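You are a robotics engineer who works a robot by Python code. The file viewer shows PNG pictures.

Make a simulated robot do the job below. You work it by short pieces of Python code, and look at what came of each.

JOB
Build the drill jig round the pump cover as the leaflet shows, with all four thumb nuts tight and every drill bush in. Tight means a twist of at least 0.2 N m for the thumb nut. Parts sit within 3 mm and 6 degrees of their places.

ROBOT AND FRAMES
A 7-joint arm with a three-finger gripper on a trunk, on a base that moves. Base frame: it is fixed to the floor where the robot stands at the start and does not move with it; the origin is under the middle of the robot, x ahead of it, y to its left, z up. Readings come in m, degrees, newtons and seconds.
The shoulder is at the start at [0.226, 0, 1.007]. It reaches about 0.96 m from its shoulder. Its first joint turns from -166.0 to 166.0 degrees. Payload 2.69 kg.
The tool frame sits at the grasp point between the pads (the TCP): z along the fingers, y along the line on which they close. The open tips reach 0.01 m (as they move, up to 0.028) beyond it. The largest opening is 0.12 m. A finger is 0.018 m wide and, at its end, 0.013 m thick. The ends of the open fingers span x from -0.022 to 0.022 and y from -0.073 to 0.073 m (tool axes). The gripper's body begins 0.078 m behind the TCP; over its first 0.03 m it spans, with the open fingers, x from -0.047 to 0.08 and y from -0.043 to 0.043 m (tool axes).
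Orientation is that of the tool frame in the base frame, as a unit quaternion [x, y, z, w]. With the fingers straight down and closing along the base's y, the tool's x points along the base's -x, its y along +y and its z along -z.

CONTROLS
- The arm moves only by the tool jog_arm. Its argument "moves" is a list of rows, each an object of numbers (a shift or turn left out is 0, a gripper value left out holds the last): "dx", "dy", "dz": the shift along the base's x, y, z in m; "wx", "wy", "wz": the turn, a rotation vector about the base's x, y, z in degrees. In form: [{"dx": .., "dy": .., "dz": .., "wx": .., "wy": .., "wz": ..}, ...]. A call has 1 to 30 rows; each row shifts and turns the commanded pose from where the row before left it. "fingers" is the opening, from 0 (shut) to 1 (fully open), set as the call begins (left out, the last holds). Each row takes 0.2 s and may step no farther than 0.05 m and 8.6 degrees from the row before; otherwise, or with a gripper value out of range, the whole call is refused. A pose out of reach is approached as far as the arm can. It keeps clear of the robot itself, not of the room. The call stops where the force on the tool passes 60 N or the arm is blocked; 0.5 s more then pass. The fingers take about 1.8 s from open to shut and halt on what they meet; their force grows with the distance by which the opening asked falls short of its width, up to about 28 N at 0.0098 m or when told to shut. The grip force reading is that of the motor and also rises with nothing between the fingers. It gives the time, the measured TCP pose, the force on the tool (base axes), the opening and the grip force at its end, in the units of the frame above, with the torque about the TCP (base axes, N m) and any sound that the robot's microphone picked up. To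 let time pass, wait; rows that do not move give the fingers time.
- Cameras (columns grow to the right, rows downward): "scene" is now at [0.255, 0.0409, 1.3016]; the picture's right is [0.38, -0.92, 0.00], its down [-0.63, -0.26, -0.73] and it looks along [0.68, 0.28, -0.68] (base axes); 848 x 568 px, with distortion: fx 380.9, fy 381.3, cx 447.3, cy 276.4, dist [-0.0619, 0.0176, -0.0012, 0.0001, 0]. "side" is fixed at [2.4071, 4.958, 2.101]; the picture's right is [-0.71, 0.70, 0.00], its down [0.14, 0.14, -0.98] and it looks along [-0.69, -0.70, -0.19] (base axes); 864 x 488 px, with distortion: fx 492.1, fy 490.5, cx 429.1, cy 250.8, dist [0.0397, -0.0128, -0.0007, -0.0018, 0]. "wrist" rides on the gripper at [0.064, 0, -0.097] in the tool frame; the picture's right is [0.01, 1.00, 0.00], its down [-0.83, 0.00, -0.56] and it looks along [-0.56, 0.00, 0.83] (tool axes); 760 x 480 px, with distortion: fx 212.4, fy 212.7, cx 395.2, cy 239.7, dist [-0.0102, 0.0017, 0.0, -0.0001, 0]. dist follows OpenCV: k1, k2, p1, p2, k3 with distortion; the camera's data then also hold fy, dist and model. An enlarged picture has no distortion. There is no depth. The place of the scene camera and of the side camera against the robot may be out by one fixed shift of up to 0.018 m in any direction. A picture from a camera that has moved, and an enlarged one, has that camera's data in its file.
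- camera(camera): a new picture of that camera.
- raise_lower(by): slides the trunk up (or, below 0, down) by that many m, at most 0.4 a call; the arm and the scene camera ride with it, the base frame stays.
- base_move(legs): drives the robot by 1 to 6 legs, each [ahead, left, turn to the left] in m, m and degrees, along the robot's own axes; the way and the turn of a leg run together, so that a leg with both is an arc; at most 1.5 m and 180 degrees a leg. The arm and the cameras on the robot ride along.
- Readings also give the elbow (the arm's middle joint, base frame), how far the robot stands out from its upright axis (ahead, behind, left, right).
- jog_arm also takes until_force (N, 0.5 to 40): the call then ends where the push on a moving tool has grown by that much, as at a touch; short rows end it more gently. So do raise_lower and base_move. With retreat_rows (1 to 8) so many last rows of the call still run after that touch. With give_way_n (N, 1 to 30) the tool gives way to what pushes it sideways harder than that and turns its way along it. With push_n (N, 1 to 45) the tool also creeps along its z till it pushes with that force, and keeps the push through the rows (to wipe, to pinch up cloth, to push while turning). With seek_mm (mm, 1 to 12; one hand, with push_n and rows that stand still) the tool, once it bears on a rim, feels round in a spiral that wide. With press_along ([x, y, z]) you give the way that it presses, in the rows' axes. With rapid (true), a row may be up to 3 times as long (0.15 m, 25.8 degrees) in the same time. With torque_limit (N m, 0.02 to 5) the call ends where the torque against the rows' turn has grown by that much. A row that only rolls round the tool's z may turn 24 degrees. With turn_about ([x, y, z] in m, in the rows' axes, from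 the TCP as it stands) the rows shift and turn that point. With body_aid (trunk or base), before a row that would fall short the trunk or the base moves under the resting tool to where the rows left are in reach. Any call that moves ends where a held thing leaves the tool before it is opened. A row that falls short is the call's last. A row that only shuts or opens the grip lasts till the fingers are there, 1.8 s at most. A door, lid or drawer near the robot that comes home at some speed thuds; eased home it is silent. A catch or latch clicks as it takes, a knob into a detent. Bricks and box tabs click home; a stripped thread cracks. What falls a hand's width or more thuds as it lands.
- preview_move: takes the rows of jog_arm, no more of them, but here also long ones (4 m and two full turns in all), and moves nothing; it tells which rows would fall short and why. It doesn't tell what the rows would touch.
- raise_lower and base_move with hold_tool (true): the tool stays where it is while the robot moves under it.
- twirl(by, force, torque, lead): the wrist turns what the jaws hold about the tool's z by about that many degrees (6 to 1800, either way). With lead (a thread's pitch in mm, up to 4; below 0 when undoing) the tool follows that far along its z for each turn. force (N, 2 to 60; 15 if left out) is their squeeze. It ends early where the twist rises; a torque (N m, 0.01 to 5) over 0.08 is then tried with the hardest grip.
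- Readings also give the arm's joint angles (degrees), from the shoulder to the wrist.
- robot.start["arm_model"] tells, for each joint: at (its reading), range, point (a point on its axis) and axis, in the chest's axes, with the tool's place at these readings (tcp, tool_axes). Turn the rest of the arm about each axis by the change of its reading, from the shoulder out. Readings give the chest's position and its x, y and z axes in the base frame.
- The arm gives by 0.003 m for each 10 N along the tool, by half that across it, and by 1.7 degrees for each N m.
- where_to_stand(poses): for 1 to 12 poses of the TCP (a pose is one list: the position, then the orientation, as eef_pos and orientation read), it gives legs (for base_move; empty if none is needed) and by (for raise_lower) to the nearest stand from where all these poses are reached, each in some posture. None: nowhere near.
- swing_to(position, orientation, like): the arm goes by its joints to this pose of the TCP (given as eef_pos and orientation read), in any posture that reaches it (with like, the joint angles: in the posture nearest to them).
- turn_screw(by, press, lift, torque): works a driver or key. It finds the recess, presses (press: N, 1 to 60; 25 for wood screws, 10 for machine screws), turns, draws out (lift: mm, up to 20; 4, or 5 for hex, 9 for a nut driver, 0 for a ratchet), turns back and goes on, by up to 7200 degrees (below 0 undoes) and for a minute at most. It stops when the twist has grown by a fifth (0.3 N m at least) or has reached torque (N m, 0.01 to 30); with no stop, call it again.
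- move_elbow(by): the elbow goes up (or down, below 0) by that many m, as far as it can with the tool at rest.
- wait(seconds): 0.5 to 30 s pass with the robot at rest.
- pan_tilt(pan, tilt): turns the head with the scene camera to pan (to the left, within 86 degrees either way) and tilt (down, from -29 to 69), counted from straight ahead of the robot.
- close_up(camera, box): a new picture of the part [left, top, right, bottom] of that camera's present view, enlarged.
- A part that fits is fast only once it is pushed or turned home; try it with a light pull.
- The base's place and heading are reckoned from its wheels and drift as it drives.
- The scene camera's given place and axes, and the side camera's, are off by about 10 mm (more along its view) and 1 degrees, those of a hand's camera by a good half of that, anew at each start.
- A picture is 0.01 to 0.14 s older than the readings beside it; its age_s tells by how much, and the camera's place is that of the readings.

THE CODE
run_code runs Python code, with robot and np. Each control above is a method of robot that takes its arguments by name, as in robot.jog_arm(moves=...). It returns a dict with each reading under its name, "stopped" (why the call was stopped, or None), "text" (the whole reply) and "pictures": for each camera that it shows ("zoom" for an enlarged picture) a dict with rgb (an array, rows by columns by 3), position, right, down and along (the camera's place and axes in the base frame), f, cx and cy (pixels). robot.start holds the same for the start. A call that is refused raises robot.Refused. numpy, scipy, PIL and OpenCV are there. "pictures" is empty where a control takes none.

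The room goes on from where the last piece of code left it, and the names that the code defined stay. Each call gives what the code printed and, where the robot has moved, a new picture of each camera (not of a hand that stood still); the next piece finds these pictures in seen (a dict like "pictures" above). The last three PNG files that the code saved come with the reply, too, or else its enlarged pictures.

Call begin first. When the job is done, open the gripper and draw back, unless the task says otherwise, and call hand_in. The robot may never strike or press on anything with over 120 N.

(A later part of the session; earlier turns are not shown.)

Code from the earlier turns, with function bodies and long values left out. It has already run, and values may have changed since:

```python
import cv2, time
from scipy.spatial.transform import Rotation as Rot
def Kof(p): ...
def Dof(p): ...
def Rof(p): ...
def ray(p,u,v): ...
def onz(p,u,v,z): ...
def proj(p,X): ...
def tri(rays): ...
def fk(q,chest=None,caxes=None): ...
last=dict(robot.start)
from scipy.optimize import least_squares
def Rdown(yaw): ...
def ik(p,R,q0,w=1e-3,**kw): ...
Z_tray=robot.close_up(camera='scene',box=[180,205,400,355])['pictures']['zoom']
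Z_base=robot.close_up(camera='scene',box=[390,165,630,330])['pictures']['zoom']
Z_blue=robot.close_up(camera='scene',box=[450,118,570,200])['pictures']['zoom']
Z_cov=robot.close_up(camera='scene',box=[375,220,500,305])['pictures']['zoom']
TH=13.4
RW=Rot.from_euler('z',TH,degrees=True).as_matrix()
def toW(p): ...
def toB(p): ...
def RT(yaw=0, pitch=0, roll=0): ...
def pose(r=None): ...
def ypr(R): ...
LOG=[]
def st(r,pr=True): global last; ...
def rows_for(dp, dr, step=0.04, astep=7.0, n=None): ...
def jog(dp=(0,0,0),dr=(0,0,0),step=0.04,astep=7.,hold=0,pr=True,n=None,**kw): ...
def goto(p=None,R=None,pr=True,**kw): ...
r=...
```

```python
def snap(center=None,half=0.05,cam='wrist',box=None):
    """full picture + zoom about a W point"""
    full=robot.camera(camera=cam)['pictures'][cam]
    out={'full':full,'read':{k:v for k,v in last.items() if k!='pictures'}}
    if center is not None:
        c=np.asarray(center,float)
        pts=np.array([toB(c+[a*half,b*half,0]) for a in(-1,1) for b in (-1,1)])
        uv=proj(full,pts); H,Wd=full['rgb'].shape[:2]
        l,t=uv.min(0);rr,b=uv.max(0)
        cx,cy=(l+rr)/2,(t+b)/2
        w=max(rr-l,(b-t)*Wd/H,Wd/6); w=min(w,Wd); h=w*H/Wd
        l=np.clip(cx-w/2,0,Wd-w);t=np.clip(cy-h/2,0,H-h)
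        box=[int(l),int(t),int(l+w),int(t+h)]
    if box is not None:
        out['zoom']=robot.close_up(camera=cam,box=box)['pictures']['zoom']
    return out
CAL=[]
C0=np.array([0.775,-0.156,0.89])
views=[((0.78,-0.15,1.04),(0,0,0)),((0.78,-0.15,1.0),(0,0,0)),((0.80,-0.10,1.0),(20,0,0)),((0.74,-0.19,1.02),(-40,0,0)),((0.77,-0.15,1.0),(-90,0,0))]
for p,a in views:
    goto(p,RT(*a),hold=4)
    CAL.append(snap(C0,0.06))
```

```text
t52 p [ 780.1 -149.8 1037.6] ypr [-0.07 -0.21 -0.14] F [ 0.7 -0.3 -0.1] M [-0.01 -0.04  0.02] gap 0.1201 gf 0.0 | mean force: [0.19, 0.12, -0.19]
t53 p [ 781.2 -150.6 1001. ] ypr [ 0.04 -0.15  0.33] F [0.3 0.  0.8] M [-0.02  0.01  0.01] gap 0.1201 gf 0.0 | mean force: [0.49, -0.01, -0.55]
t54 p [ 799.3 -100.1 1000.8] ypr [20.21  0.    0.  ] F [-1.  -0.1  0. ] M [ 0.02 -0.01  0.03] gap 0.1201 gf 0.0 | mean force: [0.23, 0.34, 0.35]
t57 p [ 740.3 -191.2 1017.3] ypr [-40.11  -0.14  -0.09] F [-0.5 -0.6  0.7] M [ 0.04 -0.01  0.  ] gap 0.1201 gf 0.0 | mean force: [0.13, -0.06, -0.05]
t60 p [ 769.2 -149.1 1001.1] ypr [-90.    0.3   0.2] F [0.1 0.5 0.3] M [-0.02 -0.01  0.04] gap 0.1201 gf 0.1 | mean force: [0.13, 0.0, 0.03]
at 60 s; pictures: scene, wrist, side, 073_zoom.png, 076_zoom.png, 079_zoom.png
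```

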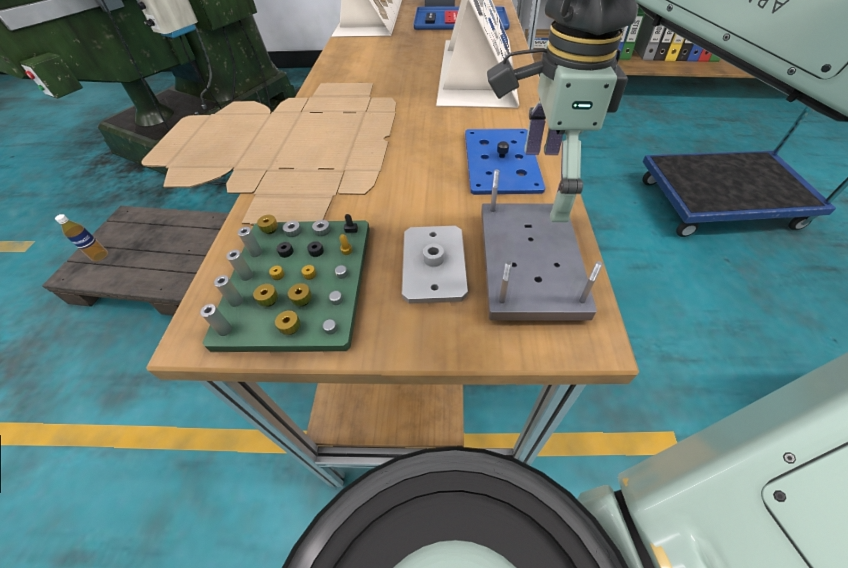

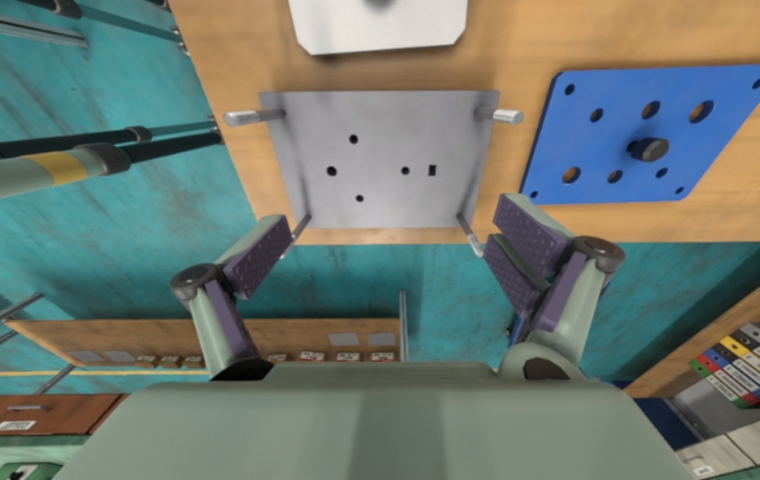

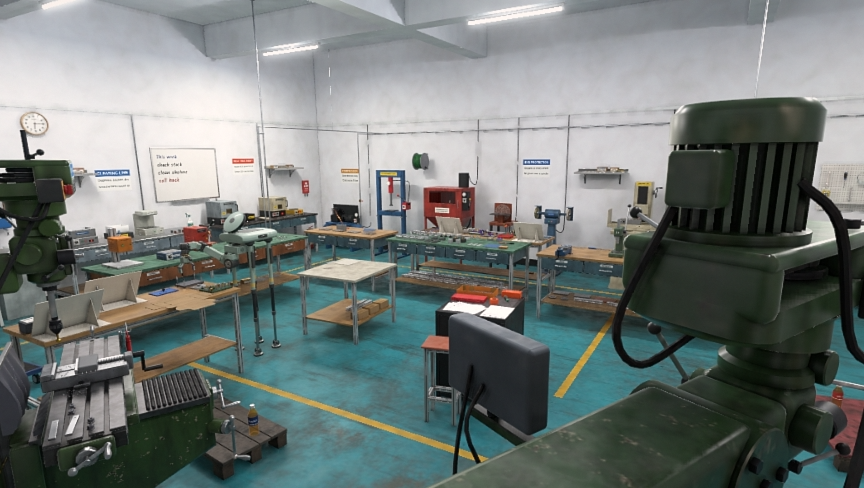

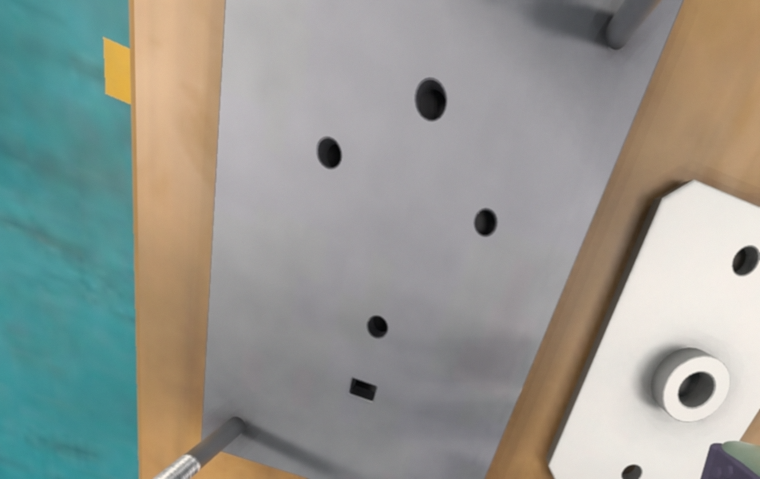

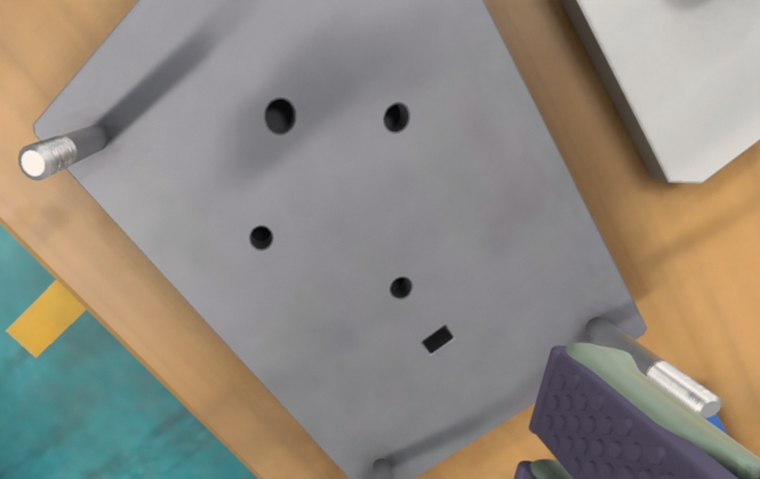

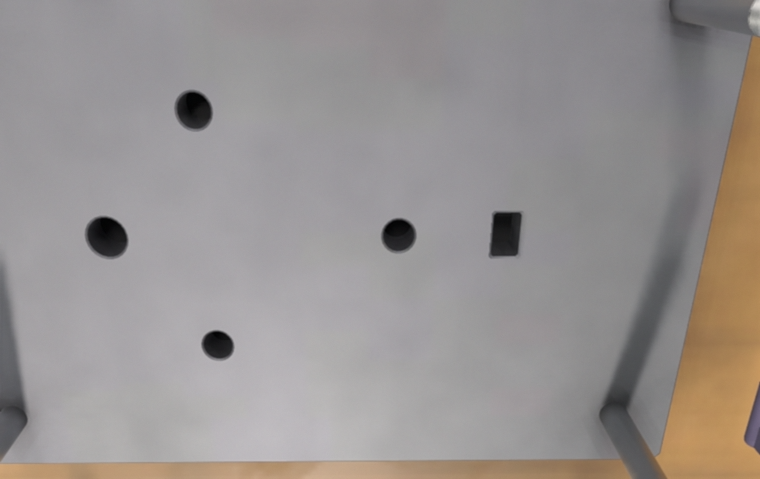

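```python
views=[((0.78,-0.15,1.01),(-135,0,0)),((0.76,-0.15,1.01),(-180,0,0)),((0.77,-0.13,1.04),(-180,-12,0)),((0.77,-0.15,1.05),(-90,0,0)),((0.77,-0.12,1.02),(-90,20,0)),((0.74,-0.15,1.02),(-90,0,-15)),((0.80,-0.15,1.02),(-90,0,12)),
       ((0.78,-0.15,1.01),(-45,0,0)),((0.74,-0.15,1.02),(0,-15,0)),((0.78,-0.18,1.02),(0,0,15)),((0.78,-0.10,1.02),(0,0,-12)),((0.78,-0.15,1.01),(0,0,0))]
for p,a in views:
    goto(p,RT(*a),hold=4)
    CAL.append(snap(C0,0.06))
def blobs(p,thr=0.6):
    g=cv2.cvtColor(p['rgb'],cv2.COLOR_RGB2GRAY).astype(np.float32)
    bg=cv2.medianBlur(g.astype(np.uint8),121).astype(np.float32)
    m=(g<thr*bg).astype(np.uint8)
    n,lab,stt,cen=cv2.connectedComponentsWithStats(m)
    return [(cen[i],stt[i,4]) for i in range(1,n) if 60<stt[i,4]<5000 and stt[i,4]/(stt[i,2]*stt[i,3])>0.45]
for c in CAL:
    z=c['zoom']
    P,R=pose(c['read'])
    print((R.T@(toW(c['full']['position'])-P)*1000).round(1),[tuple((toW(onz(z,*b,0.89))[:2]*1000).round(0)) for b,a in blobs(z)])
```

```text
t62 p [ 780.9 -149.2 1009.9] ypr [-135.25    0.07   -0.36] F [0.3 0.9 1.1] M [0.   0.02 0.03] gap 0.1201 gf 0.1 | mean force: [0.11, 0.16, -0.05]
t64 p [ 760.1 -152.3 1010.2] ypr [-179.85   -0.1    -0.13] F [-0.  -0.1 -0.3] M [0.   0.01 0.  ] gap 0.1201 gf 0.0 | mean force: [0.3, 0.11, 0.08]
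t65 p [ 769.3 -128.2 1040. ] ypr [-179.78  -12.28    0.15] F [0.4 1.  0.4] M [-0.01  0.06  0.04] gap 0.1201 gf 0.1 | mean force: [0.12, -0.33, 0.15]
t69 p [ 771.1 -148.  1050.5] ypr [-90.     0.21   0.27] F [ 0.1  0.4 -0.7] M [ 0.04 -0.02  0.02] gap 0.1201 gf 0.0 | mean force: [0.13, 0.0, -0.26]
t70 p [ 768.3 -121.  1019.7] ypr [-90.03  20.06  -0.44] F [-0.1 -0.4 -0.9] M [-0.03 -0.02 -0.03] gap 0.1201 gf 0.1 | mean force: [-0.02, 0.17, -0.1]
t72 p [ 740.4 -151.  1021.2] ypr [-90.11  -0.14 -14.99] F [-0.9  0.3  0.4] M [-0.01  0.02  0.03] gap 0.1201 gf 0.0 | mean force: [0.07, -0.14, 0.19]
t74 p [ 800.3 -150.4 1019.3] ypr [-90.07   0.22  12.12] F [-0.   0.3  0.5] M [ 0.02 -0.03 -0.03] gap 0.1201 gf 0.0 | mean force: [0.39, -0.01, -0.03]
t76 p [ 779.8 -149.6 1010.3] ypr [-44.83  -0.33   0.09] F [-0.   0.7 -0.9] M [ 0.02  0.01 -0.03] gap 0.1201 gf 0.0 | mean force: [-0.1, 0.26, -0.1]
t78 p [ 740.  -150.8 1019.6] ypr [  0.05 -14.57  -0.1 ] F [ 0.6 -0.6  0.2] M [-0.04 -0.02  0.02] gap 0.1201 gf 0.0 | mean force: [0.0, -0.28, 0.2]
t80 p [ 779.6 -178.1 1020.5] ypr [-0.15 -0.48 15.09] F [-0.2 -1.  -0.4] M [0.01 0.03 0.01] gap 0.1201 gf 0.1 | mean force: [0.17, -0.17, 0.08]
t82 p [ 781.  -101.2 1019.7] ypr [ -0.25   0.14 -12.23] F [-0.7 -0.7 -0.5] M [ 0.05 -0.01  0.  ] gap 0.1201 gf 0.0 | mean force: [0.27, 0.12, -0.08]
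t83 p [ 779.7 -149.7 1010.1] ypr [ 0.15 -0.03  0.23] F [ 0.4  1.2 -0.4] M [-0.02 -0.05 -0.03] gap 0.1201 gf 0.0 | mean force: [-0.27, -0.08, 0.29]
[ 63.4  -2.  -96.3] [(np.float64(715.0), np.float64(-152.0)), (np.float64(735.0), np.float64(-180.0)), (np.float64(735.0), np.float64(-124.0)), (np.float64(782.0), np.float64(-151.0)), (np.float64(808.0), np.float64(-151.0))]
[ 63.6  -0.  -98.3] [(np.float64(715.0), np.float64(-150.0)), (np.float64(736.0), np.float64(-178.0)), (np.float64(735.0), np.float64(-121.0)), (np.float64(782.0), np.float64(-149.0)), (np.float64(809.0), np.float64(-149.0)), (np.float64(829.0), np.float64(-271.0))]
[ 63.   -1.5 -97. ] [(np.float64(681.0), np.float64(-103.0)), (np.float64(714.0), np.float64(-148.0)), (np.float64(738.0), np.float64(-176.0)), (np.float64(738.0), np.float64(-120.0)), (np.float64(715.0), np.float64(-25.0)), (np.float64(785.0), np.float64(-148.0)), (np.float64(761.0), np.float64(-14.0)), (np.float64(811.0), np.float64(-147.0)), (np.float64(846.0), np.float64(-193.0)), (np.float64(787.0), np.float64(17.0)), (np.float64(804.0), np.float64(-20.0))]
[ 63.   -0.1 -97.7] [(np.float64(706.0), np.float64(-151.0)), (np.float64(730.0), np.float64(-123.0)), (np.float64(731.0), np.float64(-179.0)), (np.float64(777.0), np.float64(-150.0)), (np.float64(804.0), np.float64(-150.0)), (np.float64(838.0), np.float64(-197.0))]
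[ 63.2   1.1 -97.9] [(np.float64(733.0), np.float64(-117.0)), (np.float64(806.0), np.float64(-144.0)), (np.float64(708.0), np.float64(-145.0)), (np.float64(780.0), np.float64(-145.0)), (np.float64(733.0), np.float64(-174.0)), (np.float64(842.0), np.float64(-189.0)), (np.float64(884.0), np.float64(-203.0))]
[ 62.1   0.9 -96.5] [(np.float64(762.0), np.float64(-28.0)), (np.float64(908.0), np.float64(-172.0)), (np.float64(809.0), np.float64(-142.0)), (np.float64(783.0), np.float64(-143.0)), (np.float64(736.0), np.float64(-115.0)), (np.float64(678.0), np.float64(-95.0)), (np.float64(712.0), np.float64(-143.0)), (np.float64(736.0), np.float64(-171.0))]
[ 64.2  -1.  -96.3] [(np.float64(813.0), np.float64(-143.0)), (np.float64(786.0), np.float64(-143.0)), (np.float64(739.0), np.float64(-115.0)), (np.float64(740.0), np.float64(-172.0)), (np.float64(717.0), np.float64(-144.0))]
[ 63.9   1.8 -97.7] [(np.float64(813.0), np.float64(-143.0)), (np.float64(786.0), np.float64(-143.0)), (np.float64(738.0), np.float64(-115.0)), (np.float64(739.0), np.float64(-171.0)), (np.float64(716.0), np.float64(-143.0))]
[ 61.1  -1.4 -97.3] [(np.float64(732.0), np.float64(-118.0)), (np.float64(806.0), np.float64(-145.0)), (np.float64(708.0), np.float64(-146.0)), (np.float64(780.0), np.float64(-146.0)), (np.float64(732.0), np.float64(-175.0)), (np.float64(842.0), np.float64(-191.0))]
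[ 63.8   0.5 -98.7] [(np.float64(734.0), np.float64(-115.0)), (np.float64(808.0), np.float64(-143.0)), (np.float64(709.0), np.float64(-144.0)), (np.float64(781.0), np.float64(-143.0)), (np.float64(734.0), np.float64(-172.0))]
[ 63.4  -0.1 -97.9] [(np.float64(732.0), np.float64(-116.0)), (np.float64(707.0), np.float64(-145.0)), (np.float64(779.0), np.float64(-145.0)), (np.float64(806.0), np.float64(-144.0)), (np.float64(732.0), np.float64(-173.0))]
[ 63.6   1.  -97.3] [(np.float64(735.0), np.float64(-116.0)), (np.float64(809.0), np.float64(-144.0)), (np.float64(783.0), np.float64(-144.0)), (np.float64(711.0), np.float64(-145.0)), (np.float64(736.0), np.float64(-173.0)), (np.float64(844.0), np.float64(-189.0))]
[ 62.7   0.3 -97. ] [(np.float64(799.0), np.float64(-20.0)), (np.float64(734.0), np.float64(-119.0)), (np.float64(709.0), np.float64(-148.0)), (np.float64(734.0), np.float64(-176.0)), (np.float64(781.0), np.float64(-147.0)), (np.float64(807.0), np.float64(-147.0)), (np.float64(887.0), np.float64(-86.0)), (np.float64(843.0), np.float64(-192.0))]
[ 64.3  -1.2 -96.4] [(np.float64(731.0), np.float64(-180.0)), (np.float64(731.0), np.float64(-124.0)), (np.float64(778.0), np.float64(-151.0)), (np.float64(804.0), np.float64(-151.0))]
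[ 64.3  -1.8 -98.2] [(np.float64(734.0), np.float64(-124.0)), (np.float64(734.0), np.float64(-181.0)), (np.float64(781.0), np.float64(-152.0)), (np.float64(807.0), np.float64(-152.0))]
[ 65.   -2.4 -97.9] [(np.float64(735.0), np.float64(-177.0)), (np.float64(734.0), np.float64(-120.0)), (np.float64(782.0), np.float64(-148.0)), (np.float64(791.0), np.float64(-57.0)), (np.float64(808.0), np.float64(-148.0)), (np.float64(843.0), np.float64(-194.0)), (np.float64(854.0), np.float64(-291.0))]
[ 64.2  -0.9 -97.5] [(np.float64(714.0), np.float64(-150.0)), (np.float64(735.0), np.float64(-178.0)), (np.float64(734.0), np.float64(-122.0)), (np.float64(782.0), np.float64(-149.0)), (np.float64(808.0), np.float64(-149.0))]
at 83 s; pictures: scene, wrist, side, 110_zoom.png, 113_zoom.png, 116_zoom.png
```

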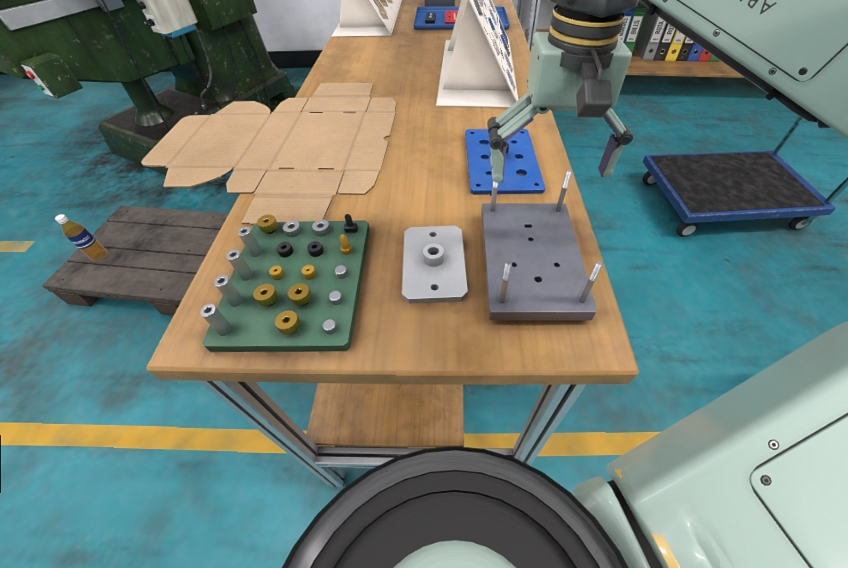

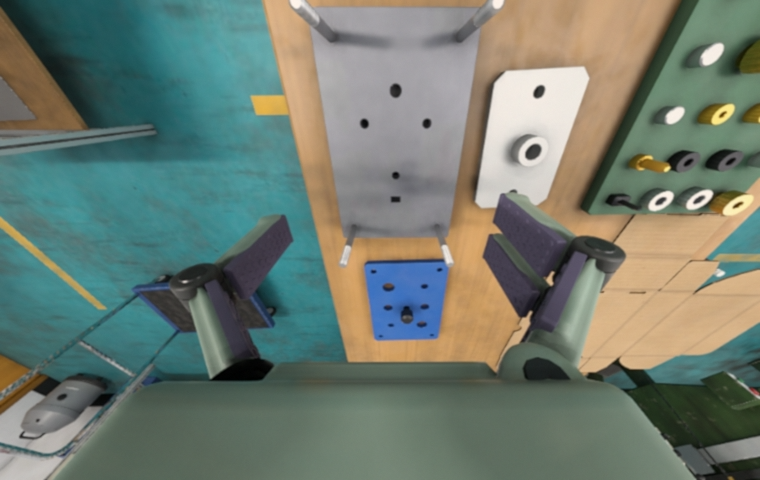

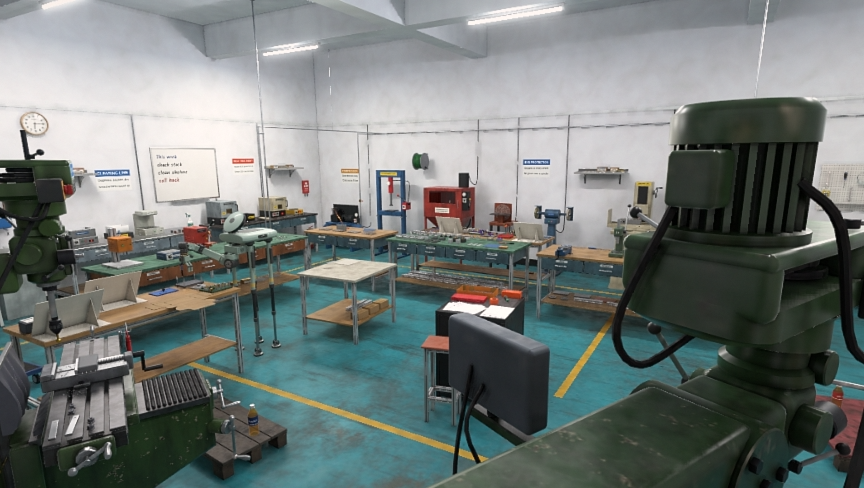

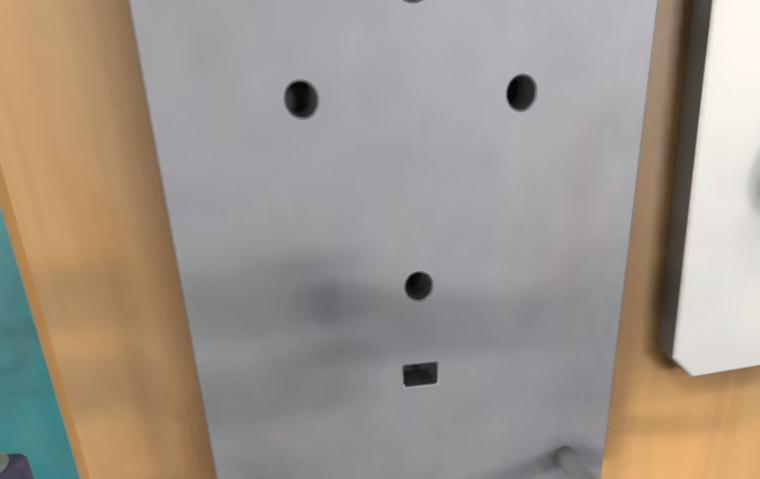

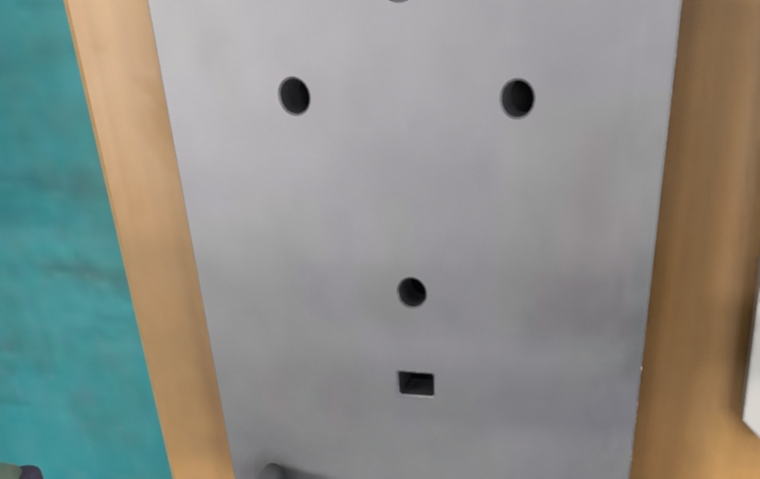

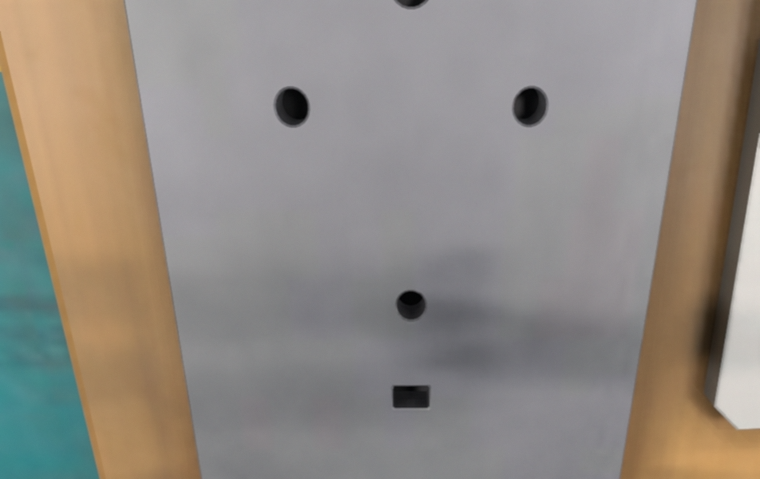

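```python
print({k:v for k,v in CAL[0]['zoom'].items() if k!='rgb'});print({k:v for k,v in CAL[0]['full'].items() if k!='rgb'})
H0=np.array([[711,-147],[734,-176],[734,-119],[781,-147],[808,-147]])/1000
OBS=[]
for i,c in enumerate(CAL):
    z=c['zoom'];Hh,Ww=z['rgb'].shape[:2]
    for b,a in blobs(z):
        w=toW(onz(z,*b,0.89))[:2];d=np.linalg.norm(H0-w,axis=1)
        rad=np.sqrt(a/np.pi)
        if d.min()<0.009 and 1.3*rad<b[0]<Ww-1.3*rad and 1.3*rad<b[1]<Hh-1.3*rad: OBS.append((i,int(d.argmin()),b))
print(len(OBS))
def camW(p,full,x):
    # corrected camera pose in W ; x = rotvec(3), shift(3) in full camera's frame
    Rf=RW.T@Rof(full);Rz=RW.T@Rof(p)
    D=Rf@Rot.from_rotvec(x[:3]).as_matrix()@Rf.T
    return toW(p['position'])+Rf@x[3:6],D@Rz
def pj(p,o,R,X):
    c=(np.atleast_2d(X)-o)@R
    return cv2.projectPoints(c,np.zeros(3),np.zeros(3),Kof(p),Dof(p))[0][:,0]
def res(x):
    out=[]
    Hs=x[6:].reshape(5,3)
    for i,j,b in OBS:
        z=CAL[i]['zoom'];o,R=camW(z,CAL[i]['full'],x)
        out.append((pj(z,o,R,Hs[j])[0]-b)/z['f']*np.linalg.norm(Hs[j]-o)*1000)
    return np.array(out).ravel()
s=least_squares(res,np.r_[np.zeros(6),np.c_[H0,np.full(5,.89)].ravel()],x_scale=1e-3)
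print(np.degrees(s.x[:3]),s.x[3:6]*1000);print(s.x[6:].reshape(5,3)*1000);print('rms',s.fun.std())
e=s.fun.reshape(-1,2)
for i in range(len(CAL)):
    m=[k for k,o in enumerate(OBS) if o[0]==i];print(i,e[m].mean(0).round(2),e[m].std(0).round(2))
cov=np.linalg.inv(s.jac.T@s.jac)*s.fun.var();print(np.sqrt(np.diag(cov))*1000)
```

```text
{'position': array([0.732 , 0.0187, 1.1337]), 'right': array([-0.2369,  0.9715, -0.0047]), 'down': array([0.8044, 0.1989, 0.5598]), 'along': array([ 0.5448,  0.1288, -0.8287]), 'f': 878.9, 'cx': 397.5, 'cy': 605.7, 'age_s': 0.115}
{'position': array([0.732 , 0.0187, 1.1337]), 'right': array([-0.2369,  0.9715, -0.0047]), 'down': array([0.8044, 0.1989, 0.5598]), 'along': array([ 0.5448,  0.1288, -0.8287]), 'f': 212.4, 'cx': 395.2, 'cy': 239.7, 'fy': 212.7, 'dist': array([-0.0102,  0.0017,  0.    , -0.0001,  0.    ]), 'model': 'radial', 'age_s': 0.115}
77
[-0.1873  0.5669  0.5717] [ 0.3857  0.9071 -5.6927]
[[ 708.5927 -146.9339  881.0535]
 [ 734.478  -177.1165  880.427 ]
 [ 734.2813 -116.8588  880.261 ]
 [ 784.6293 -146.8501  880.4631]
 [ 812.7897 -146.7244  880.4752]]
rms 0.6129498291223724
0 [0.84 0.1 ] [0.19 0.22]
1 [-1.21 -0.88] [0.1  0.09]
2 [ 0.18 -0.61] [0.11 0.26]
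3 [0.14 0.11] [0.21 0.16]
4 [ 0.56 -0.63] [0.16 0.11]
5 [ 0.71 -0.29] [0.21 0.1 ]
6 [0.7  0.79] [0.06 0.07]
7 [-0.63 -0.2 ] [0.12 0.16]
8 [ 0.33 -0.78] [0.12 0.06]
9 [-0.45 -0.03] [0.17 0.13]
10 [-0.39 -0.13] [0.24 0.17]
11 [-0.41  0.63] [0.13 0.08]
12 [-0.48 -0.1 ] [0.08 0.09]
13 [0.9  1.08] [0.13 0.03]
14 [-0.36  0.63] [0.19 0.13]
15 [0.65 0.69] [0.06 0.14]
16 [-1.1   0.16] [0.07 0.06]
[3.7062 3.7019 2.1561 0.982  0.9402 0.4865 0.2974 0.284  1.2106 0.1734 0.1953 0.6626 0.1601 0.1577 0.6708 0.156  0.1528 0.6888 0.1901 0.1693 0.6885]
at 83 s; pictures: none, as the robot has not moved
```

```python
Rm=np.mean([pose(c['read'])[1].T@RW.T@Rof(c['full']) for c in CAL],0); Rm=Rot.from_matrix(Rm).as_matrix()
tm=np.mean([pose(c['read'])[1].T@(toW(c['full']['position'])-pose(c['read'])[0]) for c in CAL],0)
print(Rm,tm)
def src(c,kind):
    rd=c['read']
    if kind=='cam':
        R=RW.T@Rof(c['full'])@Rm.T; return toW(c['full']['position'])-R@tm,R
    if kind=='eef': return pose(rd)
    if kind=='fk':
        T,_=fk(rd['joint angles'],chest=[0.264,0.0304,1.0071],caxes=Rot.from_euler('z',13.36,degrees=True).as_matrix().T)
        return toW(T[:3,3]),RW.T@T[:3,:3]
    if kind=='avg':
        a,b=src(c,'cam'),src(c,'eef'); return (a[0]+b[0])/2,Rot.from_matrix((a[1]+b[1])/2).as_matrix()
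for c in CAL:
    a=src(c,'cam');b=src(c,'eef');f=src(c,'fk')
    print((a[0]*1000).round(1),ypr(a[1]).round(2),((b[0]-a[0])*1000).round(1),Rot.from_matrix(b[1]@a[1].T).as_rotvec(degrees=True).round(2),((f[0]-a[0])*1000).round(1),Rot.from_matrix(f[1]@a[1].T).as_rotvec(degrees=True).round(2),c['read']['chest position'])
for kind in ('cam','eef','fk','avg'):
    PS=[src(c,kind) for c in CAL]
    def res2(x):
        out=[];Hs=x[6:].reshape(5,3);Rc=Rm@Rot.from_rotvec(x[:3]).as_matrix();tc=tm+x[3:6]
        for i,j,b in OBS:
            z=CAL[i]['zoom'];P,R=PS[i];o=P+R@tc
            out.append((pj(z,o,R@Rc,Hs[j])[0]-b)/z['f']*np.linalg.norm(Hs[j]-o)*1000)
        return np.array(out).ravel()
    s2=least_squares(res2,np.r_[np.zeros(6),np.c_[H0,np.full(5,.89)].ravel()],x_scale=1e-3)
    print(kind,s2.fun.std(),np.degrees(s2.x[:3]),(tm+s2.x[3:6])*1000,s2.x[6:9])
```

```text
[[ 0.0044 -0.8313 -0.5559]
 [ 1.      0.0038  0.0022]
 [ 0.0003 -0.5559  0.8313]] [ 0.0635 -0.0004 -0.0974]
[ 780.3 -151.4 1036.6] [ 0.06 -0.27 -0.25] [-0.2  1.6  1. ] [ 0.11  0.06 -0.13] [-0.2  1.7  1.4] [-0.03  0.15 -0.07] [0.2639, 0.0305, 1.0071]
[ 781.1 -150.3 1002. ] [ 0.   -0.21  0.33] [ 0.1 -0.4 -1. ] [-0.    0.06  0.04] [-1.  -0.5 -0.4] [-0.12 -0.01 -0.03] [0.2639, 0.0305, 1.0071]
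[ 800.2 -101.1 1000.4] [20.21 -0.01 -0.11] [-0.9  1.   0.4] [ 0.1   0.05 -0.  ] [-1.1  1.  -0.4] [0.04 0.02 0.09] [0.2639, 0.0305, 1.0071]
[ 740.7 -191.  1017.5] [-40.13  -0.06  -0.02] [-0.5 -0.1 -0.2] [-0.1  -0.02  0.02] [-0.3  1.3 -1.1] [-0.01  0.05  0.01] [0.2641, 0.0306, 1.0086]
[ 770.4 -149.7 1001.7] [-90.06   0.15   0.11] [-1.3  0.6 -0.6] [ 0.15 -0.09  0.06] [-1.   1.2 -1.4] [ 0.07 -0.    0.01] [0.2642, 0.0308, 1.0077]
[ 781.  -151.1 1009. ] [-135.16    0.11   -0.3 ] [-0.2  1.9  0.9] [ 0.    0.07 -0.08] [-0.4  0.9 -0.3] [0.05 0.05 0.  ] [0.2644, 0.0298, 1.0094]
[ 760.9 -151.7 1009.1] [-179.86   -0.07   -0.11] [-0.8 -0.6  1.1] [0.02 0.03 0.02] [-1.5  1.   1.3] [-0.02  0.05 -0.  ] [0.2651, 0.03, 1.0058]
[ 769.9 -130.  1040.1] [-179.87  -12.19    0.02] [-0.6  1.8 -0.1] [-0.13  0.09  0.12] [-1.   1.4 -0.1] [-0.03  0.02 -0.13] [0.265, 0.03, 1.0058]
[ 770.1 -150.4 1050.3] [-89.92   0.24   0.22] [1.  2.4 0.2] [-0.02 -0.05 -0.09] [-0.   0.7  1.7] [ 0.04  0.02 -0.13] [0.264, 0.0306, 1.0054]
[ 769.5 -121.1 1021. ] [-90.04  20.08  -0.24] [-1.3  0.1 -1.3] [-0.02  0.19  0.07] [-1.2 -0.  -0.1] [-0.14  0.04 -0.07] [0.264, 0.0306, 1.0059]
[ 740.8 -151.  1021.5] [-90.24  -0.15 -14.86] [-0.5  0.  -0.3] [0.01 0.13 0.14] [-0.6  0.5  0.6] [-0.03  0.01  0.15] [0.264, 0.0306, 1.0059]
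[ 801.7 -150.3 1019.5] [-90.01   0.21  12.04] [-1.3 -0.1 -0.2] [ 0.01 -0.09 -0.05] [-2.1  0.4 -0.7] [-0.01 -0.01 -0.02] [0.2646, 0.031, 1.0085]
[ 781.1 -149.6 1010. ] [-44.75  -0.42   0.16] [-1.3  0.   0.3] [ 0.02  0.11 -0.09] [-1.1  0.4 -0.8] [ 0.03  0.06 -0.03] [0.2645, 0.031, 1.0086]
[ 739.3 -151.7 1018.3] [  0.04 -14.52  -0.17] [0.7 0.9 1.3] [ 0.07 -0.05  0.02] [0.  1.9 1.1] [-0.08 -0.11  0.04] [0.2646, 0.031, 1.0086]
[ 778.7 -179.8 1020.8] [-0.23 -0.42 15.07] [ 0.9  1.7 -0.3] [ 0.02 -0.06  0.08] [ 0.6  0.9 -2.4] [-0.01 -0.06  0.07] [0.2646, 0.0307, 1.0087]
[ 779.5 -102.7 1020.6] [ -0.18   0.12 -12.13] [ 1.5  1.6 -0.9] [-0.1   0.02 -0.07] [ 0.6  2.  -0.5] [ 0.01 -0.11  0.03] [0.2642, 0.0294, 1.0076]
[ 778.9 -150.1 1010.2] [ 0.11 -0.02  0.29] [ 0.8  0.4 -0.1] [-0.06 -0.01  0.05] [0.3 0.1 0.3] [-0.04  0.02  0.01] [0.2641, 0.0294, 1.0076]
cam 0.6161413146170327 [-0.1702  0.5754  0.5805] [  65.8108   -0.0713 -102.6876] [ 0.7086 -0.1469  0.881 ]
eef 0.6403225715031032 [-0.3799 -0.0818 -0.191 ] [  67.221     3.9633 -102.4414] [ 0.7074 -0.1465  0.88  ]
fk 0.3316824318147153 [ 0.7921 -0.0926  0.2119] [  62.1423    3.4238 -101.4532] [ 0.7075 -0.1459  0.8787]
avg 0.42784515710502447 [-0.2628  0.2647  0.2026] [  66.4676    1.8624 -102.6026] [ 0.708  -0.1467  0.8804]
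at 83 s; pictures: none, as the robot has not moved
```

```python
CH=[0.264,0.0304,1.0071];CA=Rot.from_euler('z',13.36,degrees=True).as_matrix().T
def pose(r=None):
    r=r or last
    T,_=fk(r['joint angles'],chest=CH,caxes=CA)
    return toW(T[:3,3]),RW.T@T[:3,:3]
def epose(r=None):
    r=r or last
    return toW(r['eef_pos']),RW.T@Rot.from_quat(r['orientation']).as_matrix()
Rc=Rm@Rot.from_rotvec(np.radians([0.7921,-0.0926,0.2119])).as_matrix();tc=np.array([62.14,3.42,-101.45])/1000
HOLES=np.array([[707.5,-145.9,878.7],[733.4,-176.1,878.7],[733.2,-115.8,878.7],[783.5,-145.8,878.7],[811.7,-145.7,878.7]])/1000
def cw(s):
    P,R=pose(s['read']);return P+R@tc,R@Rc
def wray(s,u,v,key='zoom'):
    p=s[key];o,R=cw(s)
    n=cv2.undistortPoints(np.array([[[u,v]]],float),Kof(p),Dof(p))[0,0]
    d=R@np.r_[n,1];return o,d/np.linalg.norm(d)
def wz(s,u,v,z,key='zoom'):
    o,d=wray(s,u,v,key);return o+d*(z-o[2])/d[2]
def wpj(s,X,key='zoom'):
    o,R=cw(s);return pj(s[key],o,R,X)
def snap(center=None,half=0.05,box=None,pts=None):
    full=robot.camera(camera='wrist')['pictures']['wrist']
    out={'full':full,'read':{k:v for k,v in last.items() if k!='pictures'}}
    if center is not None or pts is not None:
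        if pts is None:
            c=np.asarray(center,float)
            pts=np.array([c+[a*half,b*half,0] for a in(-1,1) for b in (-1,1)])
        uv=wpj(out,pts,'full'); H,Wd=full['rgb'].shape[:2]
        l,t=uv.min(0);rr,b=uv.max(0)
        cx,cy=(l+rr)/2,(t+b)/2
        w=max(rr-l,(b-t)*Wd/H,Wd/6); w=min(w,Wd); h=w*H/Wd
        l=np.clip(cx-w/2,0,Wd-w);t=np.clip(cy-h/2,0,H-h)
        box=[int(l),int(t),int(l+w),int(t+h)]
    if box is not None:
        out['zoom']=robot.close_up(camera='wrist',box=box)['pictures']['zoom']
    return out
def holeobs(c):
    z=c['zoom'];Hh,Ww=z['rgb'].shape[:2];out=[]
    for b,a in blobs(z):
        w=wz(c,*b,HOLES[0,2])[:2];d=np.linalg.norm(HOLES[:,:2]-w,axis=1);rad=np.sqrt(a/np.pi)
        if d.min()<0.004 and 1.3*rad<b[0]<Ww-1.3*rad and 1.3*rad<b[1]<Hh-1.3*rad: out.append((int(d.argmin()),b))
    return out
def visshift(c):
    ob=holeobs(c);o,R=cw(c)
    s=least_squares(lambda x:np.concatenate([pj(c['zoom'],o+x,R,HOLES[j])[0]-b for j,b in ob]),np.zeros(3),x_scale=1e-3)
    return s.x,len(ob),s.fun.std()
goto([0.765,-0.146,0.975],RT(0),hold=3)
EXP=[]
cum=np.zeros(3)
for d in [(0,0,0),(1,0,0),(1,0,0),(-1,0,0),(0,1,0),(0,1,0),(0,-2,0),(0,0,-2),(0,0,-10),(0,0,0),(0,0,12),(-1,0,0)]:
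    cum=cum+d
    jog(np.array(d)/1000,hold=3,pr=False)
    c=snap(HOLES.mean(0),0.06);EXP.append(c)
    x,n,e=visshift(c)
    P=pose()[0]
    print(cum,'fk-cum',(P*1000-cum).round(2),'vis-cum',((P+x)*1000-cum).round(2),'eef-cum',(epose()[0]*1000-cum).round(2),n,round(e,2),ypr(pose()[1]).round(2))
```

```text
t84 p [ 765.5 -146.4  973.7] ypr [-0.03  0.01 -0.03] F [-0.3 -0.9  0.2] M [0.02 0.01 0.03] gap 0.1201 gf 0.1 | mean force: [0.03, 0.18, -0.7]
[0. 0. 0.] fk-cum [ 764.89 -146.36  973.73] vis-cum [ 764.52 -146.11  973.73] eef-cum [ 766.24 -145.95  973.6 ] 4 0.48 [-0.02  0.15 -0.02]
[1. 0. 0.] fk-cum [ 765.31 -145.95  974.22] vis-cum [ 764.28 -146.1   973.84] eef-cum [ 764.9  -146.48  974.  ] 4 0.47 [ 0.09  0.05 -0.02]
[2. 0. 0.] fk-cum [ 765.15 -146.16  974.11] vis-cum [ 764.43 -146.23  973.66] eef-cum [ 765.65 -146.9   973.3 ] 4 0.51 [-0.02  0.1   0.04]
[1. 0. 0.] fk-cum [ 765.31 -145.95  974.22] vis-cum [ 764.25 -146.09  973.86] eef-cum [ 766.3  -145.79  974.  ] 4 0.52 [ 0.09  0.05 -0.02]
[1. 1. 0.] fk-cum [ 765.44 -145.63  973.98] vis-cum [ 764.17 -146.12  973.73] eef-cum [ 765.78 -145.95  974.5 ] 4 0.5 [ 0.08 -0.01  0.01]
[1. 2. 0.] fk-cum [ 765.37 -145.63  973.98] vis-cum [ 764.29 -146.19  973.72] eef-cum [ 765.37 -146.95  974.1 ] 4 0.44 [0.09 0.06 0.08]
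[1. 0. 0.] fk-cum [ 764.93 -145.6   973.98] vis-cum [ 764.28 -145.35  973.71] eef-cum [ 766.18 -145.86  973.7 ] 4 0.49 [ 0.08  0.07 -0.06]
[ 1.  0. -2.] fk-cum [ 764.98 -145.42  974.4 ] vis-cum [ 764.28 -145.96  974.37] eef-cum [ 765.37 -144.95  975.7 ] 4 0.51 [0.12 0.09 0.07]
[  1.   0. -12.] fk-cum [ 765.2  -145.47  973.91] vis-cum [ 764.12 -145.97  973.67] eef-cum [ 765.17 -146.24  972.5 ] 4 0.49 [0.08 0.05 0.07]
[  1.   0. -12.] fk-cum [ 765.22 -145.54  974.27] vis-cum [ 764.07 -145.82  973.79] eef-cum [ 765.07 -146.22  972.6 ] 4 0.5 [ 0.08  0.02 -0.03]
[1. 0. 0.] fk-cum [ 764.97 -145.83  973.85] vis-cum [ 764.12 -145.95  973.69] eef-cum [ 766.63 -146.59  973.8 ] 4 0.43 [0.09 0.04 0.02]
[0. 0. 0.] fk-cum [ 765.97 -145.83  973.85] vis-cum [ 765.15 -146.04  973.57] eef-cum [ 767.6  -146.68  973.7 ] 4 0.44 [0.09 0.04 0.02]
at 95 s; pictures: scene, wrist, side, 148_zoom.png, 151_zoom.png, 154_zoom.png
```

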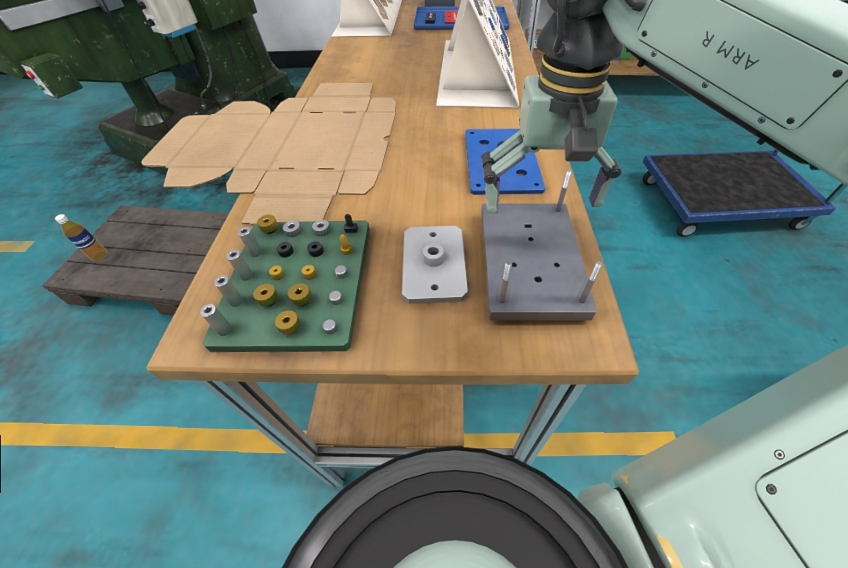

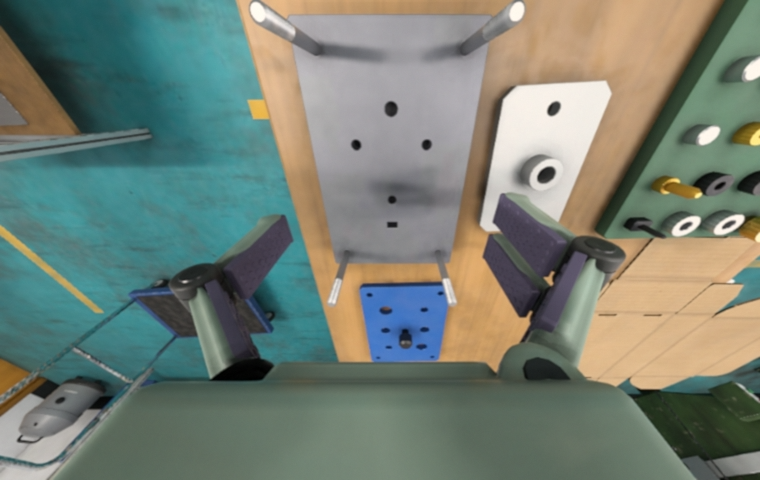

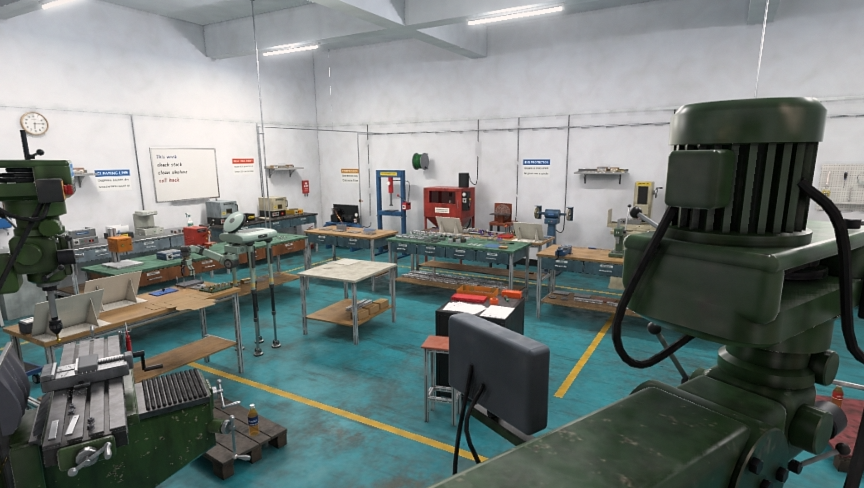

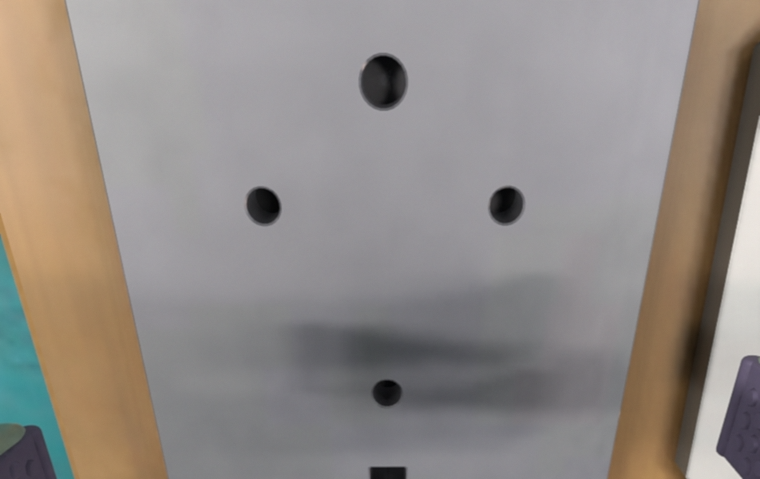

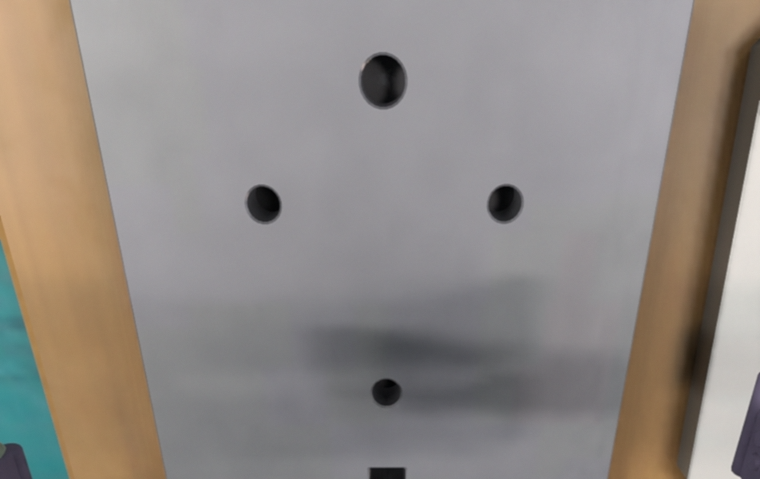

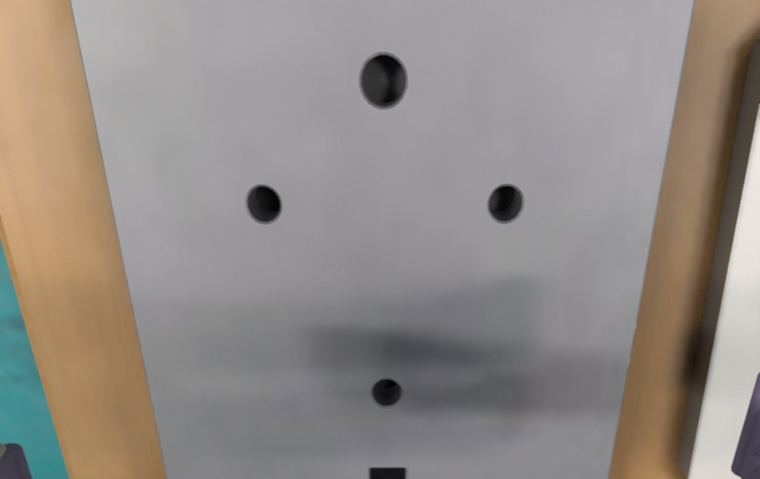

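```python
CMD=[np.array([0.7650,-0.1458,0.9740]),RT(0)]
def sync():
    CMD[0],CMD[1]=pose()
def jog(dp=(0,0,0),dr=(0,0,0),step=0.04,astep=7.,hold=0,pr=True,n=None,**kw):
    rows=rows_for(dp,dr,step,astep,n)+[{'dx':0.}]*hold
    while len(rows)>30:
        r=st(robot.jog_arm(moves=rows[:30],**kw),False);rows=rows[30:]
        if r['stopped']:
            sync();return st(r)
    r=st(robot.jog_arm(moves=rows,**kw),pr or False)
    if r['stopped'] or 'push_n' in kw or 'give_way_n' in kw:
        sync()
        if not pr: st(r)
    else:
        CMD[0]=CMD[0]+np.asarray(dp,float);CMD[1]=Rot.from_rotvec(dr,degrees=True).as_matrix()@CMD[1]
    return r
def goto(p=None,R=None,pr=True,**kw):
    p0,R0=CMD
    dp=np.zeros(3) if p is None else np.asarray(p,float)-p0
    dr=np.zeros(3) if R is None else Rot.from_matrix(R@R0.T).as_rotvec(degrees=True)
    return jog(dp,dr,pr=pr,**kw)
def grip(gap,hold=3,pr=True):
    return jog(fingers=float(np.clip(gap/0.12,0,1)),hold=hold,pr=pr)
def szoom(X,half=0.05):
    f=robot.camera(camera='scene')['pictures']['scene']
    uv=proj(f,toB(X))[0];d=np.linalg.norm(toB(X)-f['position'])
    w=max(2*half/d*381,848/6);h=w*568/848
    l=np.clip(uv[0]-w/2,0,848-w);t=np.clip(uv[1]-h/2,0,568-h)
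    return robot.close_up(camera='scene',box=[int(l),int(t),int(l+w),int(t+h)])['pictures']['zoom']
grip(0.03,hold=6)
goto([0.76,-0.146,0.95],hold=3)
CAL2=[snap(HOLES.mean(0),0.07)]
G1=szoom(CMD[0]+[0,0,0.03],0.12)
goto(R=RT(-90),hold=3)
CAL2.append(snap(HOLES.mean(0),0.07))
G2=szoom(CMD[0]+[0,0,0.03],0.12)
```

```text
t97 p [ 764.9 -145.9  974.2] ypr [0.13 0.1  0.01] F [-0.6 -0.3  0. ] M [-0.01 -0.03  0.02] gap 0.0304 gf 0.1 | mean force: [0.05, 0.04, 0.05]
t98 p [ 759.8 -145.4  950.1] ypr [0.11 0.07 0.06] F [-0.3 -0.  -1.5] M [ 0.03 -0.02  0.01] gap 0.0304 gf 0.1 | mean force: [0.1, 0.39, -0.38]
t102 p [ 760.6 -146.8  951.6] ypr [-90.12   0.1   -0.06] F [-0.7  0.4 -0.3] M [-0.02  0.03  0.01] gap 0.0304 gf 0.0 | mean force: [-0.15, 0.3, 0.13]
at 102 s; pictures: scene, wrist, side, 161_zoom.png, 164_zoom.png, 166_zoom.png
```

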